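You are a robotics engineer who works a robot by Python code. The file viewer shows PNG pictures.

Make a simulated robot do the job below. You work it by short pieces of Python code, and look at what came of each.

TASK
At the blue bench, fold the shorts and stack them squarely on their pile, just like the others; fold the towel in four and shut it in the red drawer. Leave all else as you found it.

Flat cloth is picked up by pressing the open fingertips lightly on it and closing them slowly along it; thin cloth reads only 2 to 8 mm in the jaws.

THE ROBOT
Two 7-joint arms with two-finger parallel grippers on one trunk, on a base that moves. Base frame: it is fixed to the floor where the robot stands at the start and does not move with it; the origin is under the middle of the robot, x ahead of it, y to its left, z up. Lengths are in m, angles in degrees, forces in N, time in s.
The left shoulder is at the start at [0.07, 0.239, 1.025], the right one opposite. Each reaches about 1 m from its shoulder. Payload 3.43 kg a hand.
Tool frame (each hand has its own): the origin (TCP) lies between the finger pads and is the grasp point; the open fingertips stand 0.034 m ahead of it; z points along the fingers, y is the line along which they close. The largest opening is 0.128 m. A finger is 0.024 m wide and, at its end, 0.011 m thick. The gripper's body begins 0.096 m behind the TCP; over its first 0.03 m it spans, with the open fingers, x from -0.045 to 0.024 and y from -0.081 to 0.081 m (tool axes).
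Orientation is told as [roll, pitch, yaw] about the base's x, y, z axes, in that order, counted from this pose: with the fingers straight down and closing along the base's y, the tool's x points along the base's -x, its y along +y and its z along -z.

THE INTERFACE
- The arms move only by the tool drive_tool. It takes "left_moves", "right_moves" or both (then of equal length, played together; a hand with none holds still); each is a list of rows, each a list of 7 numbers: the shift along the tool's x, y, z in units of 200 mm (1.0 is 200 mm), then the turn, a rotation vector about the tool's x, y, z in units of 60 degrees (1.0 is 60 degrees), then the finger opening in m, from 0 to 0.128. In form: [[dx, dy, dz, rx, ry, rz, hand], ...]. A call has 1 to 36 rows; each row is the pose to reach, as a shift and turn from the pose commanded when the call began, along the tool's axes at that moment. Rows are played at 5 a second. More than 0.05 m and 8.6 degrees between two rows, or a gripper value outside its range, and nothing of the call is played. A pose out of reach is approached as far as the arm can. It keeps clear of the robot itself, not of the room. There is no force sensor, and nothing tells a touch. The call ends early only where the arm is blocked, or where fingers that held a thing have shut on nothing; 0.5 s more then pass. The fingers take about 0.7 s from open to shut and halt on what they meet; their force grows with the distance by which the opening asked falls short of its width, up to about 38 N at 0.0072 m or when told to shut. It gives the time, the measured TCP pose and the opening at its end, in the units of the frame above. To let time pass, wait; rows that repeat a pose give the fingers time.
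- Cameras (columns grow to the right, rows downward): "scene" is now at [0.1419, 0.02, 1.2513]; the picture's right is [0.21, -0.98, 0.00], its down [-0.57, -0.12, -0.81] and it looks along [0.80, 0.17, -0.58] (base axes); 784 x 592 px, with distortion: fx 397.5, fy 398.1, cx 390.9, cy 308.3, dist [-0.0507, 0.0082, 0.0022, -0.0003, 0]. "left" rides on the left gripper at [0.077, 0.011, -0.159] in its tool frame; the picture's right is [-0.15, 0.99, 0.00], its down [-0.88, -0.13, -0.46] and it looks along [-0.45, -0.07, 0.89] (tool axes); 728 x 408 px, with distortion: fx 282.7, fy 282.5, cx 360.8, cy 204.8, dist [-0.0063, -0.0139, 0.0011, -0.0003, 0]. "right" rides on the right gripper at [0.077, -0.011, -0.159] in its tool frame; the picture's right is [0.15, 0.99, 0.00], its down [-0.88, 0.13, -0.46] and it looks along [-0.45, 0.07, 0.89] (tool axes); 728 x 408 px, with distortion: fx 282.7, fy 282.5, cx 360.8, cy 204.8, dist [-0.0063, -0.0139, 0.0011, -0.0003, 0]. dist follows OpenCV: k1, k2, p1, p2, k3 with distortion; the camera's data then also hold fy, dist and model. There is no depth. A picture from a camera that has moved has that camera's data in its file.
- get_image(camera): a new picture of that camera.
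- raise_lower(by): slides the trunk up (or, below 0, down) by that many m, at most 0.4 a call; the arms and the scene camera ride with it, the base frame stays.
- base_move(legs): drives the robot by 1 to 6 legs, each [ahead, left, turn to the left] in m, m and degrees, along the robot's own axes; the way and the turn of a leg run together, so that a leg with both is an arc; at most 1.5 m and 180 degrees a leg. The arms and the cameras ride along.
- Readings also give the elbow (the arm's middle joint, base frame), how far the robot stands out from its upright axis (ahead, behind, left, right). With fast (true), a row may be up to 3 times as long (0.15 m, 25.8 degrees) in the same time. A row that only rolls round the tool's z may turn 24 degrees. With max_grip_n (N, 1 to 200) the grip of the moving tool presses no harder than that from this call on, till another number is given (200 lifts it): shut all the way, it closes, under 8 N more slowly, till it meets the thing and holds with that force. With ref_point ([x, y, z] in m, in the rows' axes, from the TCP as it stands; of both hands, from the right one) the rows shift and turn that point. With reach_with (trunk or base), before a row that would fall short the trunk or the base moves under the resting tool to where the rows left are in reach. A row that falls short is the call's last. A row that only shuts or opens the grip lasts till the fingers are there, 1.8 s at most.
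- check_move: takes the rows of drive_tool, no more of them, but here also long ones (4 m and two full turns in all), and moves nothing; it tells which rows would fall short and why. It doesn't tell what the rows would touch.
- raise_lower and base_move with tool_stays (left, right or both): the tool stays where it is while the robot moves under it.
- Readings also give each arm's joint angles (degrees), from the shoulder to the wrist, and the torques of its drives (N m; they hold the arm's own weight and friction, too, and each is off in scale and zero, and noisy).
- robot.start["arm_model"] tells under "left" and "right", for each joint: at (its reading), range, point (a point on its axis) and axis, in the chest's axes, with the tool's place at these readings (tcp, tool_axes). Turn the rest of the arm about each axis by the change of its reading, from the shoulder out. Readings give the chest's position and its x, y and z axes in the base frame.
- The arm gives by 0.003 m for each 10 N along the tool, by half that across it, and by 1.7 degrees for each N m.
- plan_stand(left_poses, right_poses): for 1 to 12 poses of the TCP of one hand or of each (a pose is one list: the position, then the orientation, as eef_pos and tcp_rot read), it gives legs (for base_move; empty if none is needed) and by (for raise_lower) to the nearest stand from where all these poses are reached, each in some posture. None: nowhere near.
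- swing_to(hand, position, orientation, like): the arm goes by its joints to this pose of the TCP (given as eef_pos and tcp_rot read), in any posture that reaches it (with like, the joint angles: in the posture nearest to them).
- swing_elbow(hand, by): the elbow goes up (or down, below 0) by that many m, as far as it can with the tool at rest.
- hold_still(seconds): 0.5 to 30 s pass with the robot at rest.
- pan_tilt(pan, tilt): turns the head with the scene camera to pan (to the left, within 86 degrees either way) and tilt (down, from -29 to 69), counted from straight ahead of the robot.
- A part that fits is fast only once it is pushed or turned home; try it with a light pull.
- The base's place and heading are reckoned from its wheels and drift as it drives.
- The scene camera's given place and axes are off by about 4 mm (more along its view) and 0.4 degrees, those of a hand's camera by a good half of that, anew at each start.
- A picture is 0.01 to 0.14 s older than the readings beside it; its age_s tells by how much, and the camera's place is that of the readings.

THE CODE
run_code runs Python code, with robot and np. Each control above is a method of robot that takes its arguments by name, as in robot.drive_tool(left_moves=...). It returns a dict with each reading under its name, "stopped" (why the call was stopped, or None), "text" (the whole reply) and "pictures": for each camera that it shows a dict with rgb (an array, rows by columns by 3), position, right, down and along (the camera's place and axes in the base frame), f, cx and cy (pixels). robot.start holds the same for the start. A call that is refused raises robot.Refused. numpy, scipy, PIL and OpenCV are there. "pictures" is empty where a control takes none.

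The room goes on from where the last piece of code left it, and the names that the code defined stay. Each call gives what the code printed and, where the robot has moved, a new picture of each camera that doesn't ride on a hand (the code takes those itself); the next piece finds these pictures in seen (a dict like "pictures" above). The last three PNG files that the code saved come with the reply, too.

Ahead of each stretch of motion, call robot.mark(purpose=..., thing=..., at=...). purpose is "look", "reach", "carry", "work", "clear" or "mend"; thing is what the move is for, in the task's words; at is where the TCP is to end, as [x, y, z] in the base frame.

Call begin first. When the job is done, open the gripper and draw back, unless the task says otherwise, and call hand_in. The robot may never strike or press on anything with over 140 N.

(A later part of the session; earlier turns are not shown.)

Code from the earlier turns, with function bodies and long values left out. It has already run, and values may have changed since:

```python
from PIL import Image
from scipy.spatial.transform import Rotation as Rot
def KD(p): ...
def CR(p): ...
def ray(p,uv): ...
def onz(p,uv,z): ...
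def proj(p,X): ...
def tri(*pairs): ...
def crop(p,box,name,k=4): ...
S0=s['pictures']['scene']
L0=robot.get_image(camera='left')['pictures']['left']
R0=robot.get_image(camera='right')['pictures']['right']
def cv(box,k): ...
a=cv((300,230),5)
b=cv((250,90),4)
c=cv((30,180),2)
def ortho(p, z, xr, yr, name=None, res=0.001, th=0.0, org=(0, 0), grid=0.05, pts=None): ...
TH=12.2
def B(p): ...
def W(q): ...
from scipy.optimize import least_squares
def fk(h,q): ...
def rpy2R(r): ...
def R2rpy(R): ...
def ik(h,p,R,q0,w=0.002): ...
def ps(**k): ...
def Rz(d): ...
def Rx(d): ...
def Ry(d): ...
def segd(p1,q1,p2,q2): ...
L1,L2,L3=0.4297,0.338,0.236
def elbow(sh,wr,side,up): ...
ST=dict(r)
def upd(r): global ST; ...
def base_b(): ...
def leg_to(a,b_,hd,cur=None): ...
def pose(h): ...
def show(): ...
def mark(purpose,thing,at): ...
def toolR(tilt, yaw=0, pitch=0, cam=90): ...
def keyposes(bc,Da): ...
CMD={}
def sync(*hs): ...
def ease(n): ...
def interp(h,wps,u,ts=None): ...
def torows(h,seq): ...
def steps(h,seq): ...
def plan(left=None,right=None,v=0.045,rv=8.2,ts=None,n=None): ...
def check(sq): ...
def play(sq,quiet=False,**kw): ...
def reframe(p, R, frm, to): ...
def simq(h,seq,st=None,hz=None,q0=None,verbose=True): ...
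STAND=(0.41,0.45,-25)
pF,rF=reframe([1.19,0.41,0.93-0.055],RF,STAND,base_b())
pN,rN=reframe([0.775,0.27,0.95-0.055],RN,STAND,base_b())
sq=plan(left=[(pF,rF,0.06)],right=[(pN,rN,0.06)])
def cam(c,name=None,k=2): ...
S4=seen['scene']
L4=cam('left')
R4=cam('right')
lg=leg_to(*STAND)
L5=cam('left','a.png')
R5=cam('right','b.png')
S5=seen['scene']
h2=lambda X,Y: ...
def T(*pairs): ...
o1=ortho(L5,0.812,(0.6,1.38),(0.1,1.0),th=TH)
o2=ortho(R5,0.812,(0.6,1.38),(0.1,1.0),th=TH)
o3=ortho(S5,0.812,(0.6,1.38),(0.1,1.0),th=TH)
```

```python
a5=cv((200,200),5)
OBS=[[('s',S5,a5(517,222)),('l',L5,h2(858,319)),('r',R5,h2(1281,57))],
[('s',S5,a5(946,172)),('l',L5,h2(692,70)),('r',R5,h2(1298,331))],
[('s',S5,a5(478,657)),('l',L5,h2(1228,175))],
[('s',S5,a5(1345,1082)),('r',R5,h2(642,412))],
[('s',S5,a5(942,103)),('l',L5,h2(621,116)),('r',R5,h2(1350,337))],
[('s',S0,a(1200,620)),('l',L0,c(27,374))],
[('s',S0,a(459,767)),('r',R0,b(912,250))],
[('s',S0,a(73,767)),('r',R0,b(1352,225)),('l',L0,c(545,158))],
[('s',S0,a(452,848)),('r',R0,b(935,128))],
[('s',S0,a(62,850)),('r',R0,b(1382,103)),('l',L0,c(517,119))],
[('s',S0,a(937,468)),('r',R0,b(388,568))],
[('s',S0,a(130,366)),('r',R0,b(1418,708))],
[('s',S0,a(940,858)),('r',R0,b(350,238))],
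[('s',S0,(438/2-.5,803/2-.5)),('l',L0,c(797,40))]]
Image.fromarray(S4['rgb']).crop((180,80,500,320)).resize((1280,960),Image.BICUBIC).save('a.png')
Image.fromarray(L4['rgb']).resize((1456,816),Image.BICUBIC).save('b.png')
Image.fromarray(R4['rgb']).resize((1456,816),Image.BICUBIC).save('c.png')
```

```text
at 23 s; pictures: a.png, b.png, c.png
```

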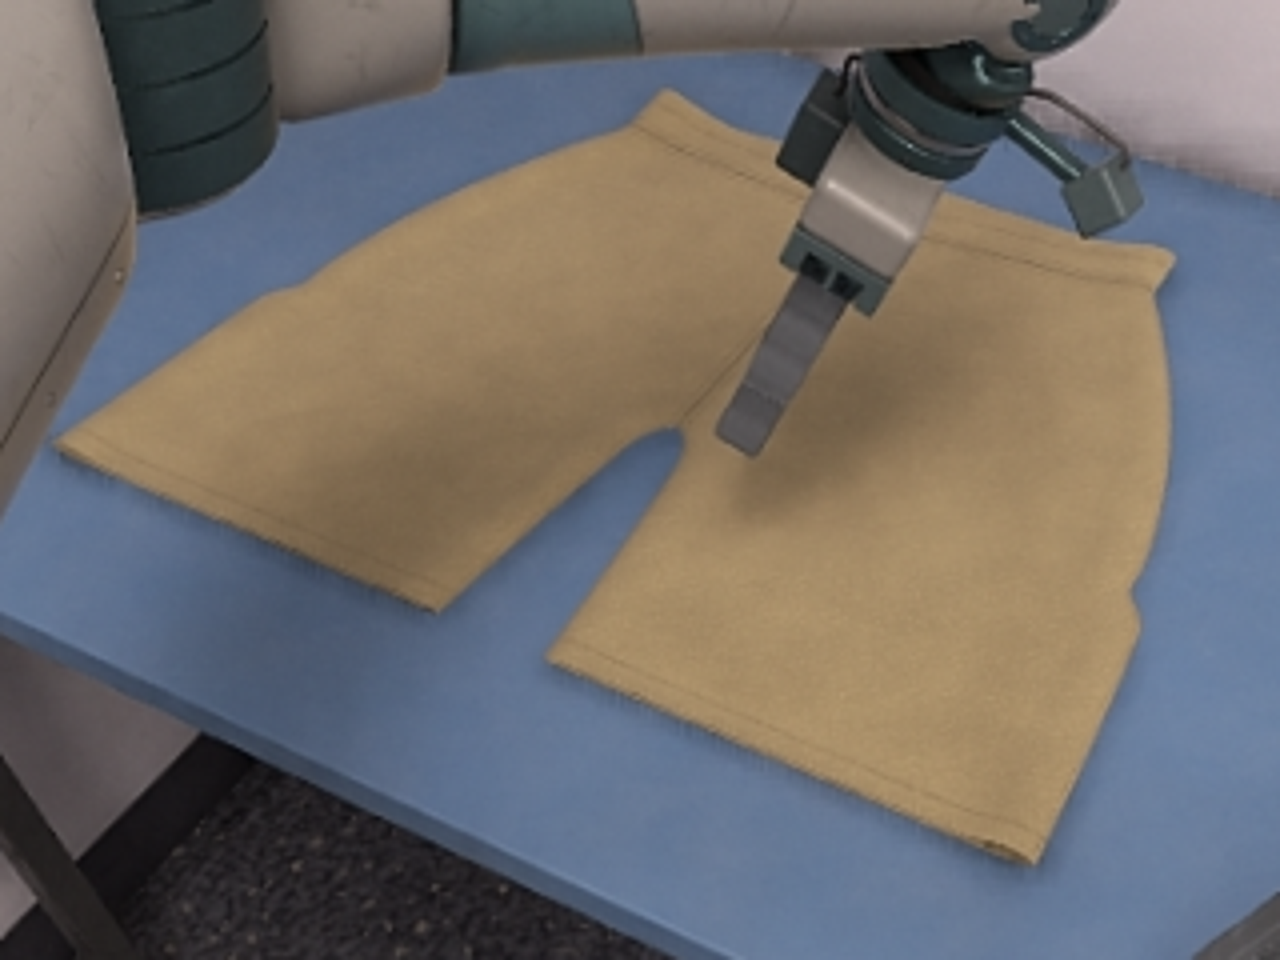

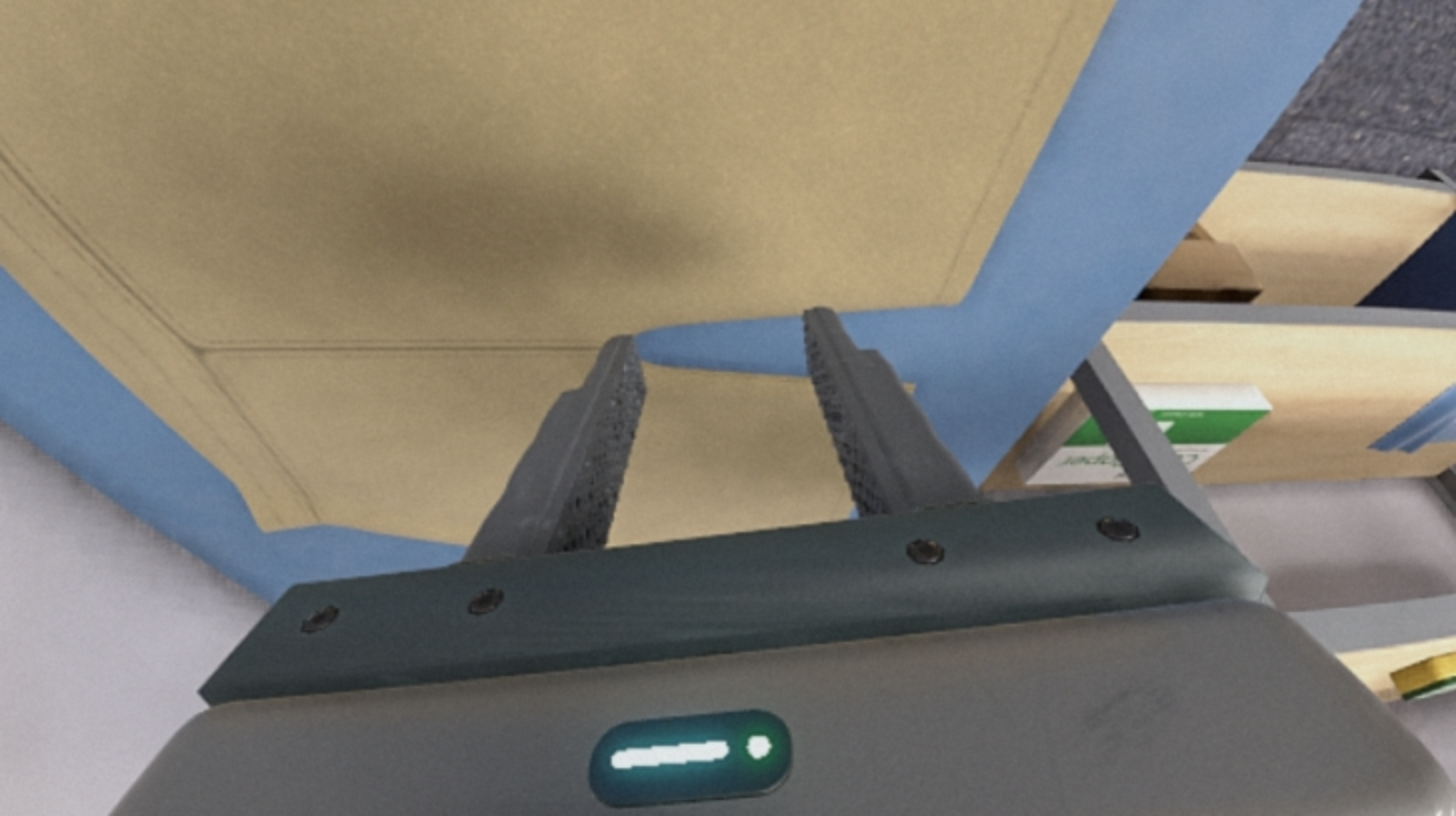

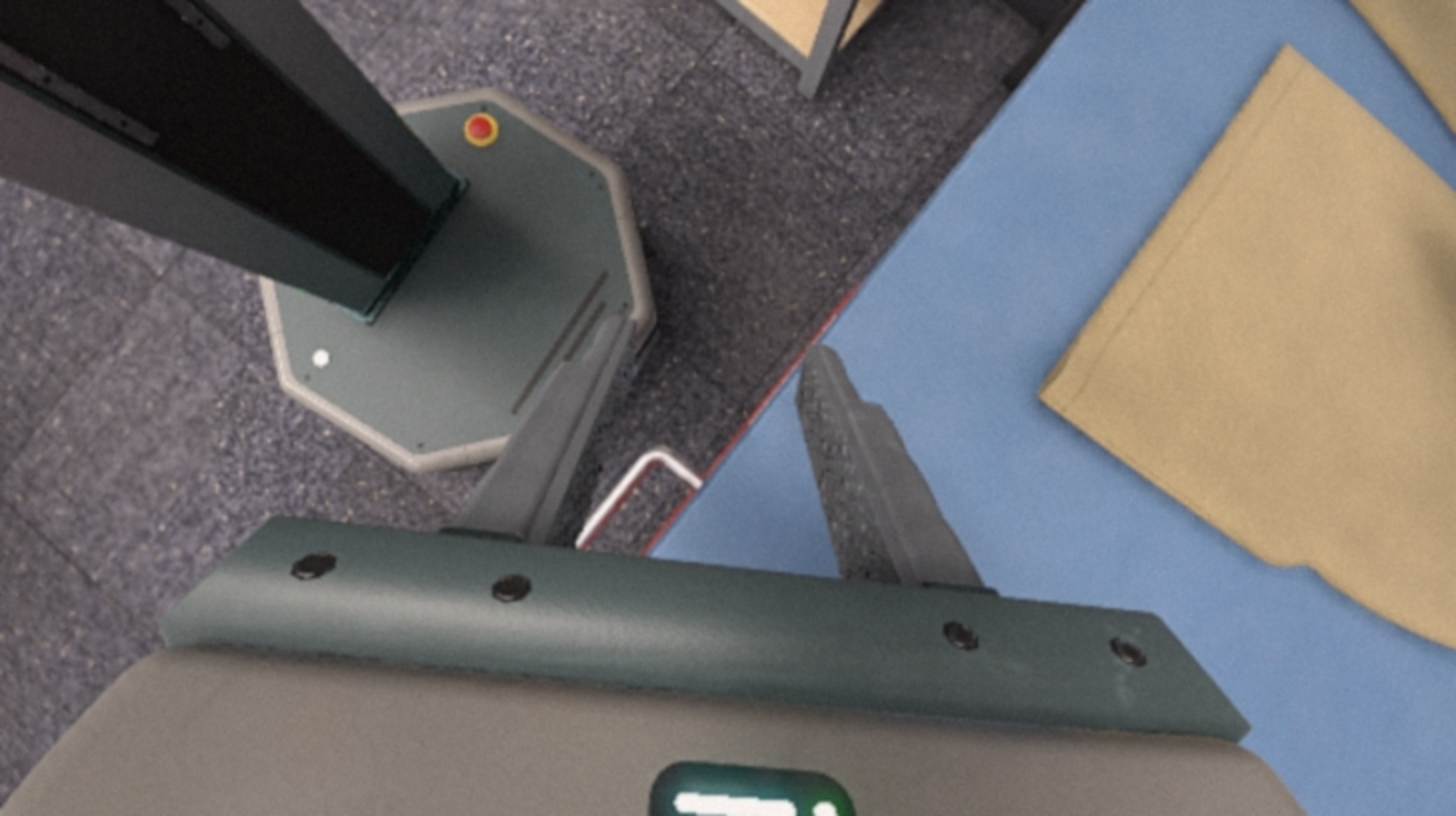

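```python
a4=cv((180,80),4)
OBS+=[[('s',S4,a4(547,658)),('l',L4,h2(961,304)),('r',R4,h2(1288,43))],
[('s',S4,a4(438,611)),('l',L4,h2(916,384))],
[('s',S4,a4(1037,865)),('r',R4,h2(1038,398))],
[('s',S4,a4(668,88)),('l',L4,h2(262,533))],
[('s',S4,a4(1132,591)),('r',R4,h2(1306,565))]]
def corr(p,x):
    R=CR(p);q=dict(p);q['position']=np.array(p['position'])+R@x[:3];R=R@Rot.from_rotvec(x[3:]).as_matrix()
    q['right'],q['down'],q['along']=R.T;return q
idx={'s':0,'l':1,'r':2}
sig=np.r_[[.003,.003,.005]+[np.radians(.3)]*3,([.0017,.0017,.0025]+[np.radians(.17)]*3)*2]
def fit():
    X0=np.array([tri(*[(p,uv) for _,p,uv in o])[0] for o in OBS])
    def f(x):
        r=[x[:18]/sig]
        for i,o in enumerate(OBS):
            for k,p,uv in o: r.append((proj(corr(p,x[6*idx[k]:6*idx[k]+6]),x[18+3*i:21+3*i])[0]-uv)/0.7)
        return np.concatenate(r)
    return least_squares(f,np.r_[np.zeros(18),X0.ravel()],loss='soft_l1',f_scale=2)
sol=fit();CAL={'scene':sol.x[:6],'left':sol.x[6:12],'right':sol.x[12:18]}
for k,v in CAL.items():print(k,v[:3],np.degrees(v[3:]))
print(np.sqrt(np.mean(sol.fun[18:]**2))*.7)
print(np.array([B(x) for x in sol.x[18:].reshape(-1,3)]))
def cam(c,name=None,k=2):
    p=corr(robot.get_image(camera=c)['pictures'][c],CAL[c])
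    if name: Image.fromarray(p['rgb']).resize((p['rgb'].shape[1]*k,p['rgb'].shape[0]*k),Image.BICUBIC).save(name)
    return p
```

```text
scene [ 0.003   0.0015 -0.0066] [-0.5589  0.3222 -0.1463]
left [-0.0009  0.0008 -0.0014] [-0.0742  0.0419  0.0632]
right [ 0.0017 -0.0002  0.0011] [-0.0804  0.0648 -0.1032]
0.2697196645577287
[[ 1.1595  0.5841  0.8037]
 [ 1.1814  0.3856  0.8044]
 [ 0.9313  0.5848  0.8009]
 [ 0.7427  0.2675  0.8042]
 [ 1.2213  0.3861  0.8079]
 [ 0.6303 -0.2726  0.7997]
 [ 0.6384 -0.0219  0.7205]
 [ 0.6378  0.1182  0.7207]
 [ 0.6003 -0.0193  0.7204]
 [ 0.6     0.1161  0.7217]
 [ 0.6823 -0.1893  0.8237]
 [ 0.7521  0.1027  0.8184]
 [ 0.6373 -0.2057  0.6708]
 [ 0.639   0.3067  0.6693]
 [ 0.7417  0.5509  0.8033]
 [ 0.7428  0.6219  0.8016]
 [ 0.7421  0.2707  0.8048]
 [ 1.2203  0.7729  0.8194]
 [ 0.9338  0.3015  0.7998]]
at 23 s; pictures: none, as the robot has not moved
```

```python
ZT=0.800
def tcp_for(contact,R):
    # TCP so that the lowest edge of the fingertips (midway between the fingers) is at contact
    x=R[:,0]*(1 if R[2,0]<0 else -1)
    k=0.011*min(1,abs(R[2,0])/0.1)
    return np.array(contact,float)-0.034*R[:,2]-k*x
def tip_at(p,R): return np.array(p,float)-0.034*R[:,2]
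RF=toolR(-22,-10,cam=90);RN=toolR(-30,0,cam=-90)
gF=tcp_for([1.187,0.402,ZT],RF);gN=tcp_for([0.7775,0.282,ZT],RN)
dF=Rz(-10)@[1,0,0.]
gF2=gF-0.025*dF;gN2=gN+[0.025,0,0]
print(gF,gN)
def foldkeys(bc,Da):
    aF=1.162-Da;aN=0.803-Da
    KF=[(bc-0.175,0.885,15,10),(bc-0.10,0.93,25,10),(bc,0.945,35,10),(bc+0.09,0.905,48,10),(bc+0.14,0.86,55,10),(bc+0.18,0.825,55,10)]
    KN=[(bc-0.27,0.93,-30,0),(bc-0.15,0.99,-10,0),(bc,1.0,20,0),(bc+0.15,0.94,45,0),(bc+0.23,0.88,52,0),(bc+0.30,0.825,52,0)]
    l=[(tip_at([aF,b_,z],toolR(t,y,cam=90)),toolR(t,y,cam=90),0) for b_,z,t,y in KF]
    r_=[(tip_at([aN,b_,z],toolR(t,y,cam=-90)),toolR(t,y,cam=-90),0) for b_,z,t,y in KN]
    return l,r_
l,r_=foldkeys(0.28,0.045)
sq={'left':[[gF,RF,.055],[gF2,RF,0],[gF2+[0,-0.02,0.06],RF,0]]+[list(x) for x in l],'right':[[gN,RN,.055],[gN2,RN,0],[gN2+[0,-0.02,0.08],RN,0]]+[list(x) for x in r_]}
check(sq)
for h in sq:
    for o in simq(h,sq[h],verbose=False):print(h,o[0].round(0),round(o[1],4),o[2].round(2))
```

```text
[1.1866 0.3995 0.8356] [0.7775 0.2745 0.8349]
9 rows: right hand would fall short: row 7, 8, 9 (row 7: joint 2, 6 at its end (1 is at the shoulder); short by 0.052 m and 7.0 degrees; no clear posture reaches the last pose from here; it does with the base -0.212 m ahead and 0.212 to the left; with reach_with the robot looks for a place from which the rows are in reach)
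left [ 74.  20. -98.  52.  72. -88. 142.] 0.0 [0.98 0.57 1.17]
left [ 74.  23. -98.  61.  72. -89. 147.] 0.0 [0.98 0.59 1.17]
left [ 79.  22. -97.  64.  74. -94. 148.] 0.0 [0.99 0.58 1.2 ]
left [ 75.   7. -82.  53.  78. -71. 169.] 0.0 [0.96 0.48 1.18]
left [ 60.  21. -54.  79.  62. -81. 170.] 0.0001 [0.96 0.59 1.1 ]
left [ 51.  36. -46.  95.  67. -74. 167.] 0.0 [0.94 0.72 1.08]
left [ 33.  48. -36.  99.  78. -56. 151.] 0.0 [0.87 0.83 1.05]
left [ 21.  49. -28.  94.  90. -49. 132.] 0.0 [0.82 0.86 1.02]
left [ 16.  50. -25.  90.  96. -49. 122.] 0.0 [0.81 0.87 1.02]
right [  64.   31.  -98.  114. -103.   55.  -34.] 0.0 [ 0.6  -0.12  1.11]
right [  64.   29.  -97.  110. -100.   55.  -37.] 0.0 [ 0.61 -0.11  1.11]
right [ 71.  33. -93. 116. -93.  60. -35.] 0.0 [ 0.61 -0.14  1.16]
right [ 73.  59. -85. 106. -72.  73. -74.] 0.0 [ 0.44 -0.22  1.21]
right [ 84.  43. -87. 127. -89.  83. -31.] 0.0 [ 0.56 -0.19  1.25]
right [ 93.   1. -98. 124. -89. 102.   7.] 0.0 [0.77 0.04 1.3 ]
right [  82.  -21. -106.  103.  -92.  113.   12.] 0.0792 [0.8  0.2  1.22]
right [  70.  -21. -107.   97. -104.  113.    9.] 0.1599 [0.78 0.21 1.14]
right [  55.  -21. -106.   90. -122.  113.    1.] 0.2017 [0.73 0.23 1.05]
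at 23 s; pictures: scene
```

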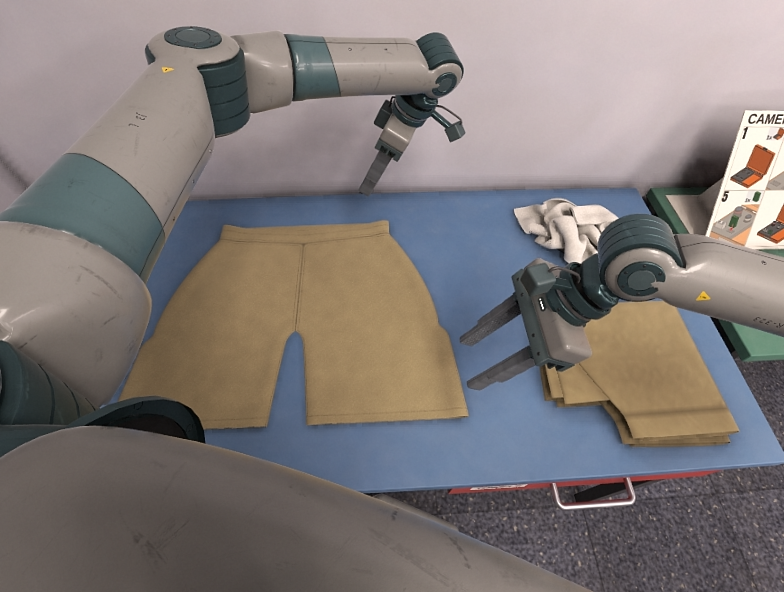

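```python
def armcands(h,st,hz,P,z,ups=(-10,10,30,50,70)):
    side=1 if h=='left' else -1
    sh=np.array([st[0],st[1],hz])+Rz(st[2])@np.array([0.07,0.24*side,0]);wr=P-L3*z;out=[]
    lat=Rz(st[2])@np.array([0,side,0.])
    if np.linalg.norm(wr-sh)>0.75:return out
    for up in ups:
        e=elbow(sh,wr,side,up)
        if e is None:continue
        if np.degrees(np.arcsin((e-sh)@lat/L1))<-16:continue
        if np.degrees(np.arccos(np.clip((wr-e)@z/L2,-1,1)))>110:continue
        out.append((up,[(sh,sh,0.085),(sh,e,0.062),(e,wr,0.052),(wr,P-0.1*z,0.055)]))
    return out
def bestclear(st,hz,PL,zL,PR,zR,upsL=(0,20,40)):
    A=armcands('left',st,hz,PL,zL,upsL);Bc=armcands('right',st,hz,PR,zR);best=(-9,None,None)
    for ua,sa in A:
        for ub,sb in Bc:
            d=min(segd(*s1[:2],*s2[:2])-s1[2]-s2[2] for s1 in sa for s2 in sb[2:])
            if d>best[0]:best=(d,ua,ub)
    return best
def keys2(bc,Da,tN,yN):
    aF=1.162-Da;aN=0.803-Da
    KF=[(bc,0.945,35,15),(bc+0.09,0.905,48,20),(bc+0.18,0.825,55,20)]
    KN=[(bc,1.0,-10,0),(bc+0.15,0.94,tN*0.6,yN),(bc+0.30,0.825,tN,yN)]
    return [(tip_at([aF,f[0],f[1]],toolR(*f[2:])),toolR(*f[2:])[:,2],tip_at([aN,n[0],n[1]],toolR(*n[2:])),toolR(*n[2:])[:,2]) for f,n in zip(KF,KN)]
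res=[]
for tN in [0,15,30]:
 for bc in [0.26]:
  for Da in [0.0,0.05]:
   for a0 in [0.41,0.47]:
    for b0 in [0.40,0.45,0.49]:
     for hd in [-25,-15,-5,5,15]:
      for hz in [1.28,1.34]:
        K=keys2(bc,Da,tN,0);m=9;u=[]
        for k in K[::-1]:
            d=bestclear((a0,b0,hd),hz,*k);m=min(m,d[0]);u.append(d[1:])
            if m<-1:break
        if m>-1:res.append((round(float(m),3),tN,bc,Da,a0,b0,hd,hz,u))
res.sort(reverse=True)
for t in [0,15,30]:
    for x in [x for x in res if x[1]==t][:8]:print(x)
```

```text
(0.177, 0, 0.26, 0.0, 0.47, 0.49, -5, 1.34, [(20, -10), (0, -10), (0, -10)])
(0.173, 0, 0.26, 0.05, 0.41, 0.49, -5, 1.34, [(20, -10), (0, -10), (0, -10)])
(0.172, 0, 0.26, 0.05, 0.47, 0.49, -15, 1.34, [(40, -10), (0, -10), (0, -10)])
(0.171, 0, 0.26, 0.05, 0.41, 0.49, -15, 1.34, [(20, -10), (0, -10), (0, -10)])
(0.171, 0, 0.26, 0.0, 0.47, 0.49, -15, 1.34, [(20, -10), (0, -10), (0, -10)])
(0.165, 0, 0.26, 0.05, 0.41, 0.49, -5, 1.28, [(20, -10), (0, -10), (0, -10)])
(0.165, 0, 0.26, 0.0, 0.47, 0.49, -5, 1.28, [(20, -10), (0, -10), (0, -10)])
(0.164, 0, 0.26, 0.0, 0.41, 0.49, -15, 1.34, [(20, -10), (0, -10), (0, -10)])
(0.132, 15, 0.26, 0.0, 0.47, 0.49, -5, 1.34, [(40, -10), (20, -10), (0, -10)])
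(0.129, 15, 0.26, 0.05, 0.41, 0.49, -5, 1.34, [(40, -10), (20, -10), (0, -10)])
(0.114, 15, 0.26, 0.0, 0.47, 0.49, -5, 1.28, [(40, -10), (0, -10), (0, -10)])
(0.113, 15, 0.26, 0.05, 0.41, 0.49, -5, 1.28, [(40, -10), (0, -10), (0, -10)])
(0.103, 15, 0.26, 0.0, 0.41, 0.49, -5, 1.34, [(40, -10), (0, -10), (0, -10)])
(0.102, 15, 0.26, 0.0, 0.41, 0.49, -5, 1.28, [(40, -10), (0, -10), (0, -10)])
(0.074, 15, 0.26, 0.0, 0.41, 0.45, 5, 1.28, [(40, -10), (0, -10), (20, -10)])
(0.06, 15, 0.26, 0.0, 0.41, 0.45, 5, 1.34, [(40, -10), (0, -10), (20, -10)])
at 23 s; pictures: none, as the robot has not moved
```

```python
RF=toolR(-22,-10,cam=90);RN=toolR(-42,0,cam=-90)
gF=tcp_for([1.188,0.403,ZT],RF);gN=tcp_for([0.7785,0.284,ZT],RN)
sq=plan(left=[(gF+[0,0,0.009],RF,0.056)],right=[(gN+[0,0,0.009],RN,0.056)],v=0.03)
check(sq)
mark('reach','shorts',gF)
r=play(sq)
L6=cam('left','a.png');R6=cam('right','b.png')
```

```text
7 rows: every row is in reach
t 24.6 stopped None base [  0.4116   0.4432 -24.9   ] chest z 1.2833
left [1.1877 0.4001 0.8445] rpy [  0.2 -22.   80.1] w 0.057 elbow [0.985 0.578 1.175] 
   q [75.3, 20.7, -97.5, 55.0, 72.1, -89.1, 143.2] tau [31.31, 1.19, 7.63, 1.3, -0.3, -0.2, 0.03]
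right [0.7776 0.2693 0.8411] rpy [ -0.1  42.  -89.9] w 0.057 elbow [ 0.559 -0.136  1.093] 
   q [58.8, 36.3, -92.9, 111.7, -90.3, 48.7, -50.5] tau [20.18, 5.25, 9.42, 6.59, 0.62, -0.82, 0.12]
err left [ 0.0001 -0.0004 -0.0001]
err right [-0.0009 -0.0002 -0.0005]
at 25 s; pictures: scene, a.png, b.png
```

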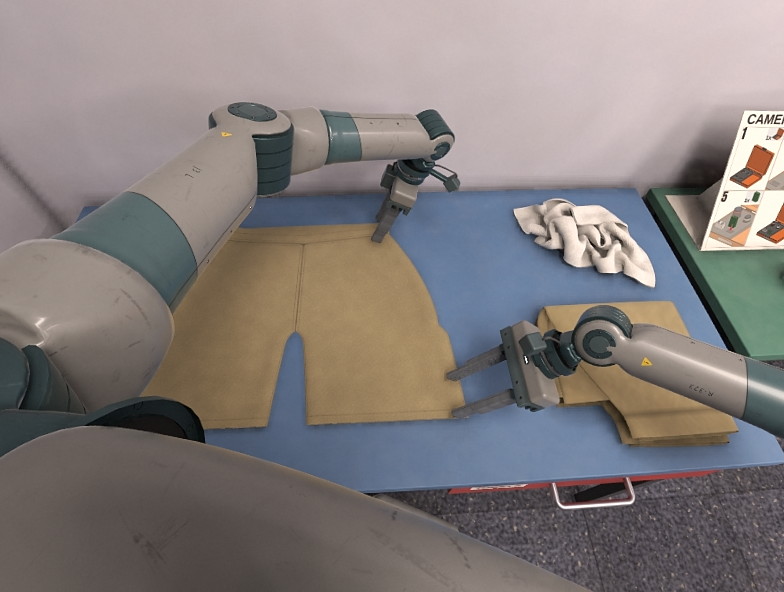

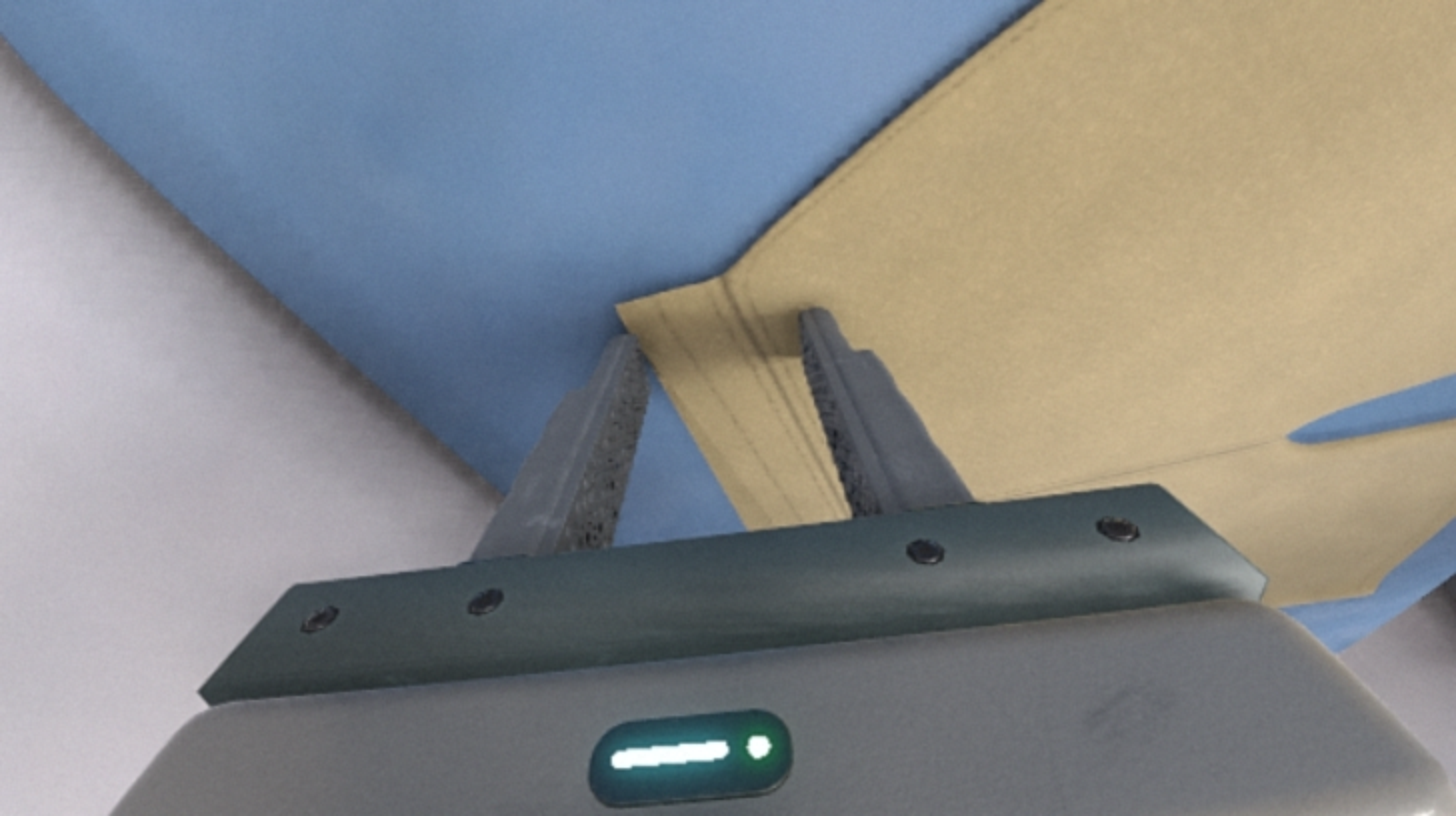

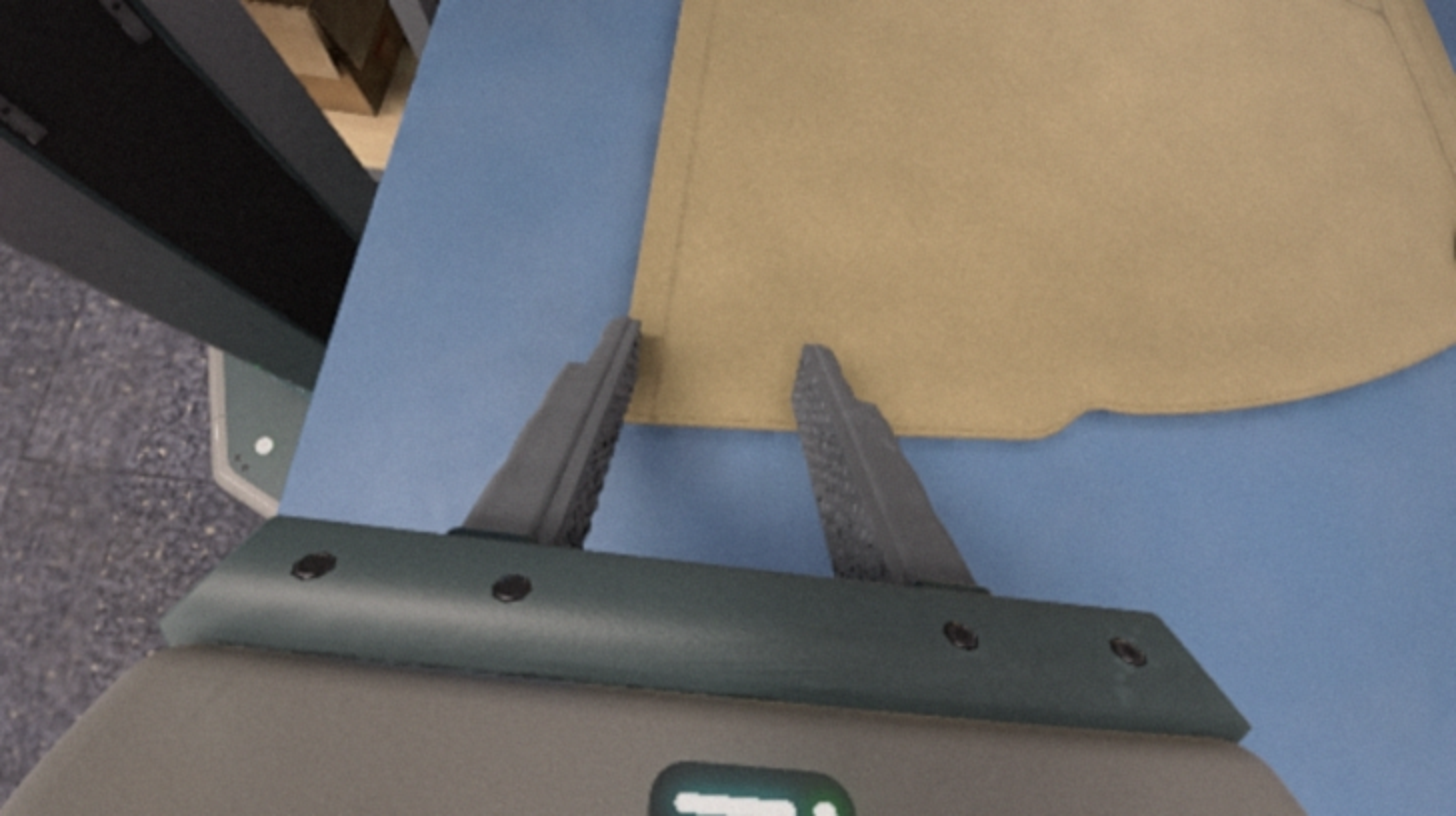

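```python
def jac(h,q):
    p,R,_=fk(h,q);J=np.zeros((3,7))
    for i in range(7):
        q2=np.array(q,float);q2[i]+=0.01;p2,R2,_=fk(h,q2);J[:,i]=((p2+0.034*R2[:,2])-(p+0.034*R[:,2]))/np.radians(0.01)
    return J
def force(h,t0):
    J=jac(h,ST[h+'_joint angles']);dt=np.array(ST[h+'_joint torques'])-t0
    w=np.array([1,1,1.5,1.5,4,4,4.])
    F=np.linalg.lstsq((J.T*w[:,None]),-dt*w,rcond=None)[0]
    return (Rz(base_b()[2])@F).round(1)
def taus(): return {h:np.array(ST[h+'_joint torques']) for h in ('left','right')}
T0=taus()
gF=gF-0.003*dF;gN=gN+[0.001,0,0]
sq=plan(left=[(gF+[0,0,0.000],RF,0.056)],right=[(gN+[0,0,0.000],RN,0.056)],n=3)
r=play(sq)
for h in T0:print(h,force(h,T0[h]))
```

```text
t 26.0 stopped None base [  0.4116   0.4432 -24.9   ] chest z 1.2834
left [1.185  0.4004 0.8389] rpy [ -0.1 -22.1  80.2] w 0.0559 elbow [0.984 0.577 1.171] 
   q [74.7, 20.5, -97.5, 55.0, 71.6, -88.7, 143.7] tau [27.8, -0.34, 6.5, 1.69, 0.22, 0.26, -0.08]
right [0.7794 0.2694 0.8355] rpy [ -0.3  42.3 -90. ] w 0.0559 elbow [ 0.559 -0.134  1.089] 
   q [58.2, 35.9, -92.8, 110.4, -89.5, 48.6, -52.0] tau [17.4, 6.51, 7.2, 4.49, 0.0, -0.16, 0.01]
err left [ 0.0004 -0.0006  0.0033]
err right [-0.0001 -0.0001  0.0029]
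left [0.7 0.7 5.3]
right [-0.2 -0.1  6.7]
at 26 s; pictures: scene
```

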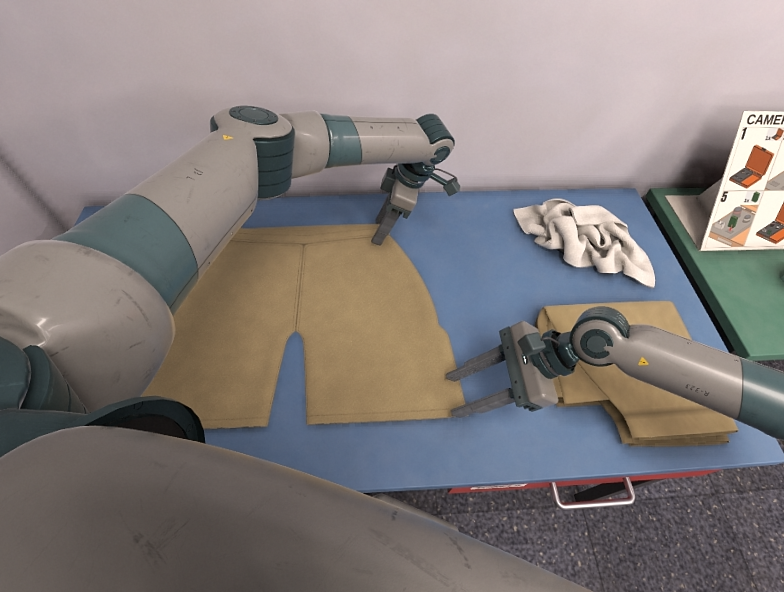

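```python
def pinch_seq(h,shift,n=10,dz=0.0,wend=0.0):
    p,R,w=CMD[h];out=[]
    for i in range(1,n+1):
        t=i/n;out.append([p+np.array(shift)*t+[0,0,dz*t],R,w+(wend-w)*t])
    return out+[list(out[-1])]
mark('reach','shorts',gF-0.024*dF)
sq={'left':pinch_seq('left',-0.024*dF,dz=0.001),'right':pinch_seq('right',[0.024,0,0],dz=0.001)}
r=play(sq)
for h in T0:print(h,force(h,T0[h]))
L7=cam('left','a.png');R7=cam('right','b.png')
```

```text
t 28.6 stopped None base [  0.4117   0.4432 -24.9   ] chest z 1.2833
left [1.1613 0.4049 0.8396] rpy [ -0.3 -22.3  80.2] w 0.0064 elbow [0.986 0.599 1.171] 
   q [74.5, 23.5, -97.4, 63.4, 70.6, -90.3, 149.0] tau [27.16, 1.25, 7.26, 1.82, 0.22, -0.22, -0.01]
right [0.8027 0.2699 0.8356] rpy [ -0.3  42.2 -90. ] w 0.003 elbow [ 0.573 -0.126  1.089] 
   q [58.8, 33.8, -91.8, 106.8, -87.3, 49.7, -53.9] tau [19.23, 6.06, 8.71, 4.67, 0.15, -0.69, 0.07]
err left [ 0.0003 -0.0003  0.003 ]
err right [-0.0008  0.0004  0.002 ]
left [ 1.8 -0.6  4. ]
right [-1.4  0.4  3.6]
at 29 s; pictures: scene, a.png, b.png
```

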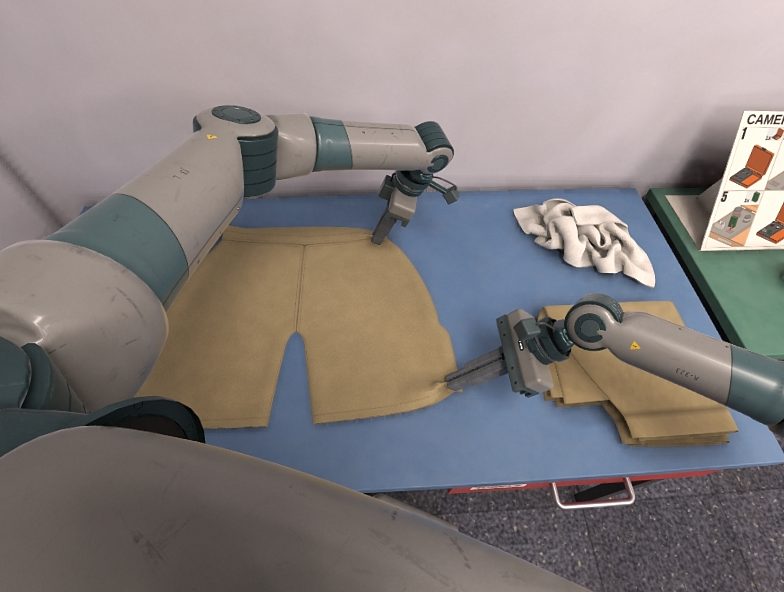

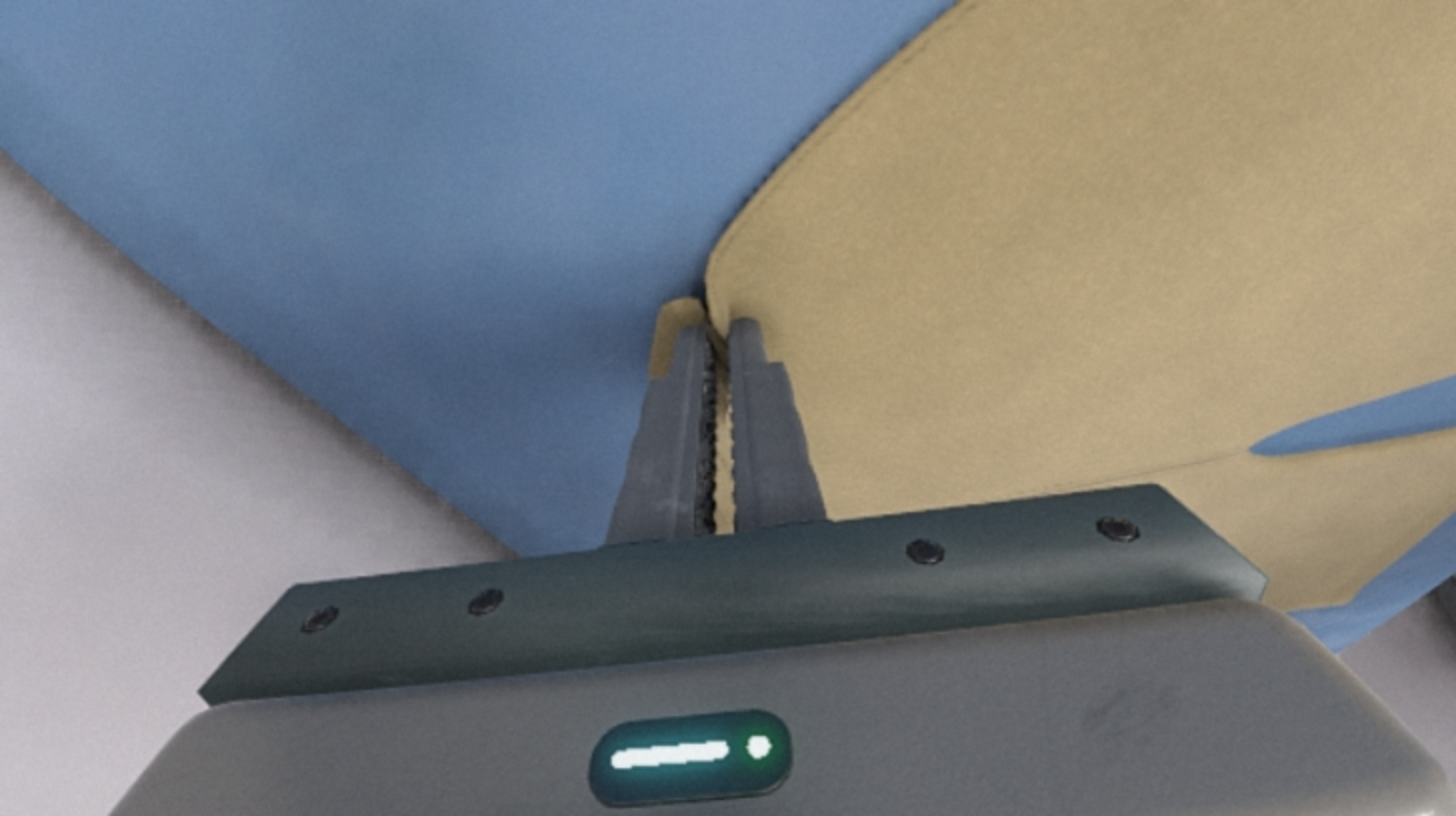

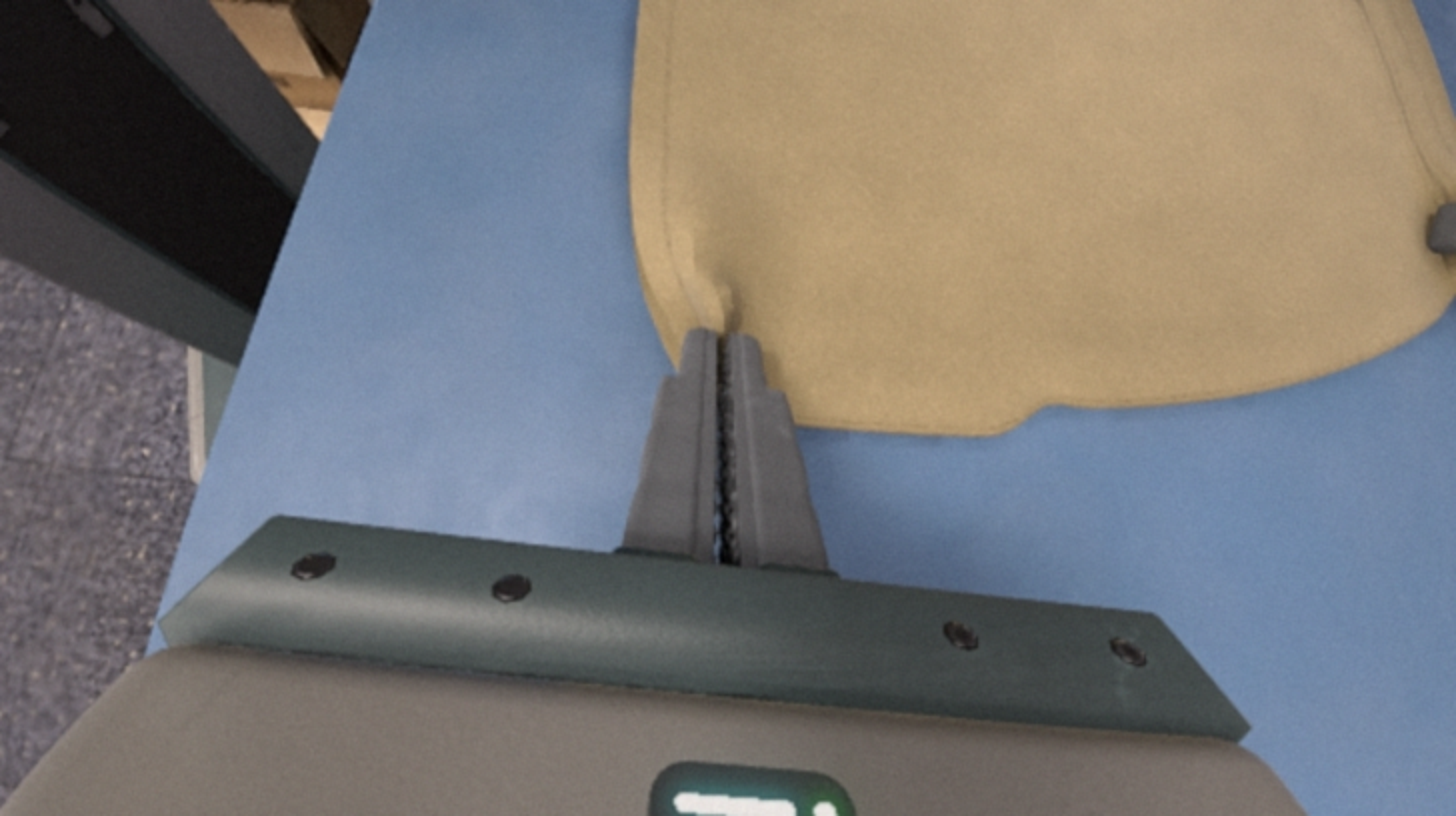

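```python
def wF(a_,b_,z,t,y=0,w=0,pitch=0):
    R=toolR(t,y,pitch,cam=90);return (np.array([a_,b_,z])-0.028*R[:,2],R,w)
def wN(a_,b_,z,t,y=0,w=0,pitch=0):
    R=toolR(t,y,pitch,cam=-90);return (np.array([a_,b_,z])-0.028*R[:,2],R,w)
def grip_pt(h):
    p,R=pose(h);return p+0.028*R[:,2]
print(grip_pt('left'),grip_pt('right'))
sq=plan(left=[wF(1.160,0.40,0.845,-20,-10),wF(1.148,0.29,0.875,-5,-10)],right=[wN(0.802,0.285,0.86,-42),wN(0.79,0.185,0.925,-40)],v=0.025,ts=[0.3,1])
check(sq)
mark('work','shorts',sq['left'][-1][0])
r=play(sq)
L7=cam('left','a.png');R7=cam('right','b.png')
```

```text
[1.1633 0.4154 0.8137] [0.8025 0.2887 0.8149]
11 rows: every row is in reach
t 32.1 stopped None base [  0.4116   0.4432 -24.9   ] chest z 1.2817
left [1.147 0.287 0.903] rpy [-0.1 -5.  80. ] w 0.006 elbow [0.988 0.568 1.196] 
   q [77.9, 19.8, -89.6, 63.3, 78.6, -85.6, 149.3] tau [32.62, -0.11, 9.05, 2.09, -0.14, 0.03, -0.05]
right [0.7894 0.1675 0.9465] rpy [  0.2  40.2 -90.1] w 0.003 elbow [ 0.518 -0.188  1.168] 
   q [68.4, 46.9, -86.1, 114.4, -75.6, 59.6, -57.4] tau [20.28, 5.82, 10.1, 4.91, 0.78, -0.77, 0.15]
err left [-0.0006 -0.0006  0.0001]
err right [-0.0006  0.0005  0.0001]
at 32 s; pictures: scene, a.png, b.png
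```

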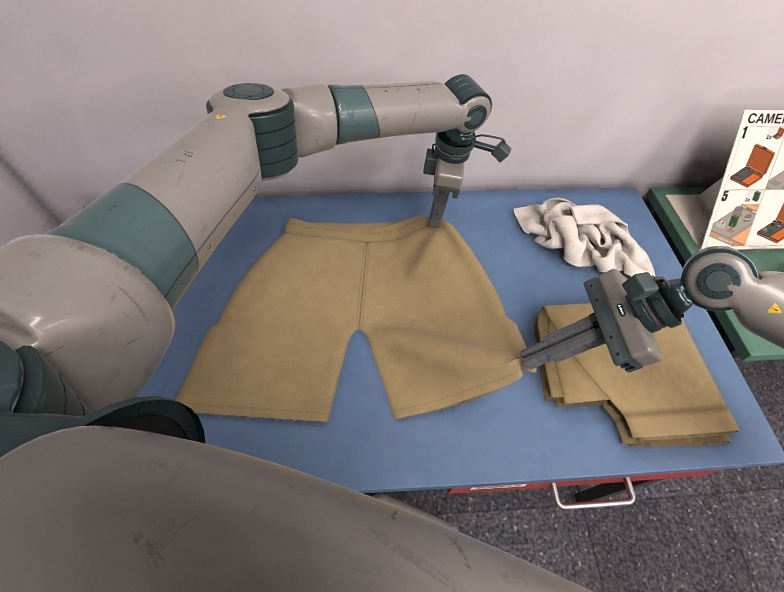

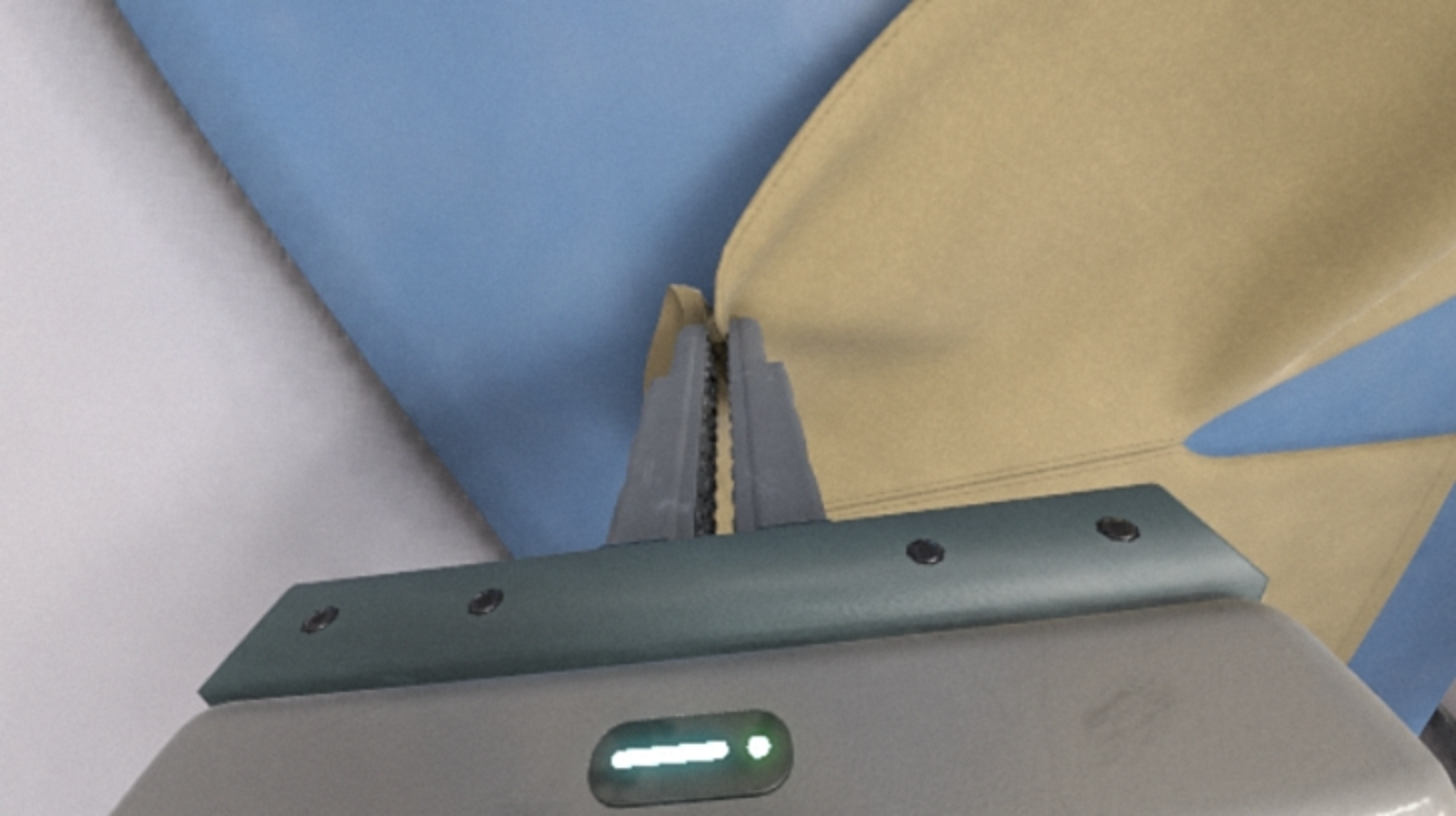

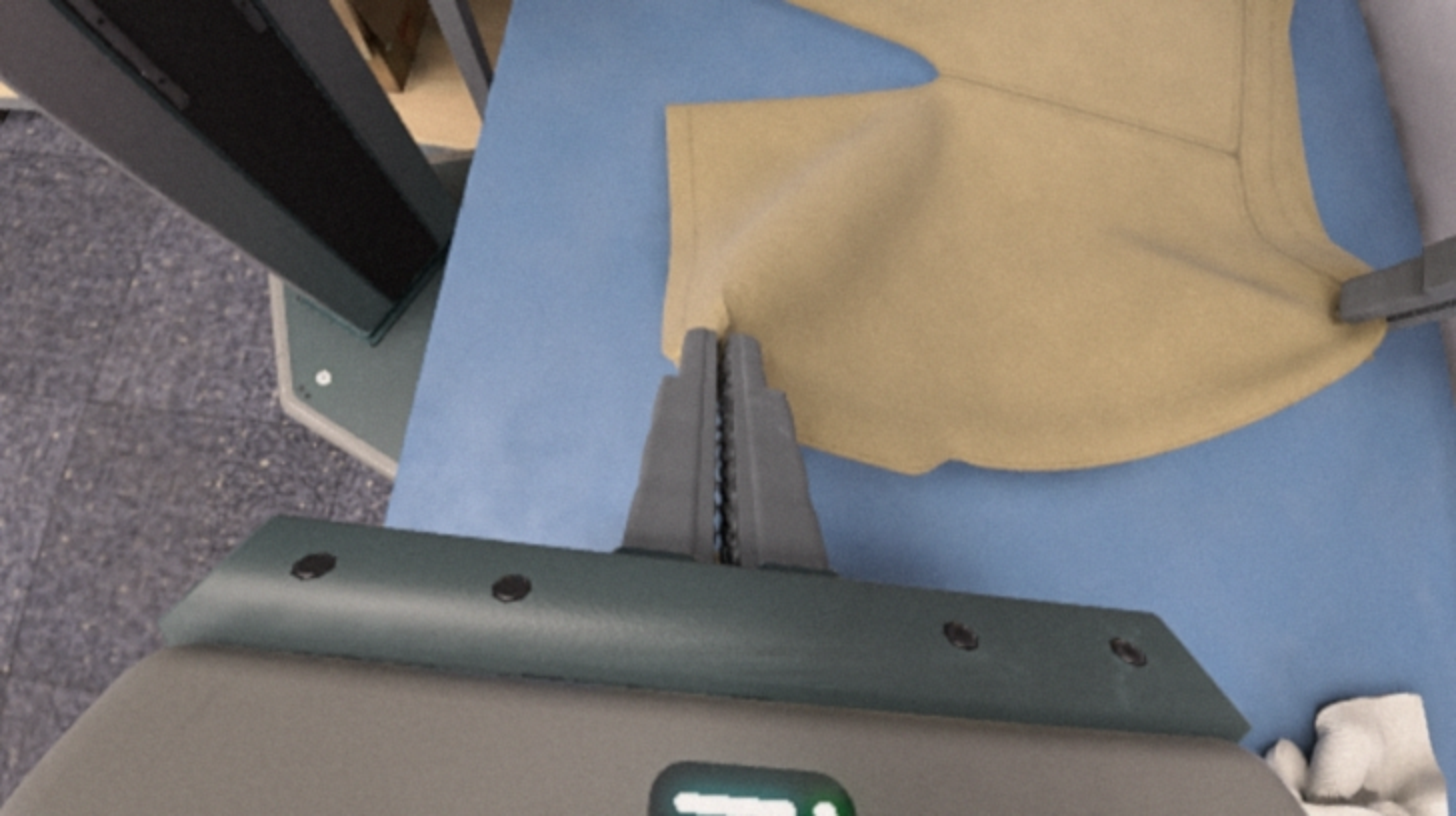

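```python
def scn(): return corr(seen['scene'],CAL['scene'])
S=scn()
print(B(onz(S,(359,329),.803)),B(onz(S,(368,241),.803)))
sq=plan(left=[wF(1.135,0.105,0.885,14,-8)],right=[wN(0.777,0.015,0.955,-32)],v=0.028)
check(sq)
mark('work','shorts',sq['left'][-1][0])
r=play(sq)
S=cam('scene');ortho(S,0.803,(0.6,1.38),(-0.3,0.9),'a.png',th=TH)
R7=cam('right','b.png')
```

```text
[0.9271 0.4564 0.803 ] [1.1609 0.4343 0.803 ]
10 rows: every row is in reach
t 35.2 stopped None base [  0.4116   0.4432 -24.9   ] chest z 1.2818
left [1.1352 0.1114 0.9123] rpy [-0.3 13.8 81.6] w 0.006 elbow [0.947 0.448 1.183] 
   q [75.8, 2.6, -79.2, 39.1, 81.7, -74.0, 140.8] tau [32.77, -1.33, 6.69, 2.84, 0.16, 0.38, -0.07]
right [0.7761 0.0002 0.9786] rpy [ -0.2  32.2 -90.1] w 0.003 elbow [ 0.449 -0.217  1.216] 
   q [74.1, 58.0, -83.8, 104.9, -69.3, 74.3, -73.6] tau [19.48, 6.98, 10.7, 3.56, 0.82, -0.46, 0.13]
err left [-0.0008 -0.0003  0.0001]
err right [-0.0009  0.     -0.0001]
at 35 s; pictures: scene, a.png, b.png
```

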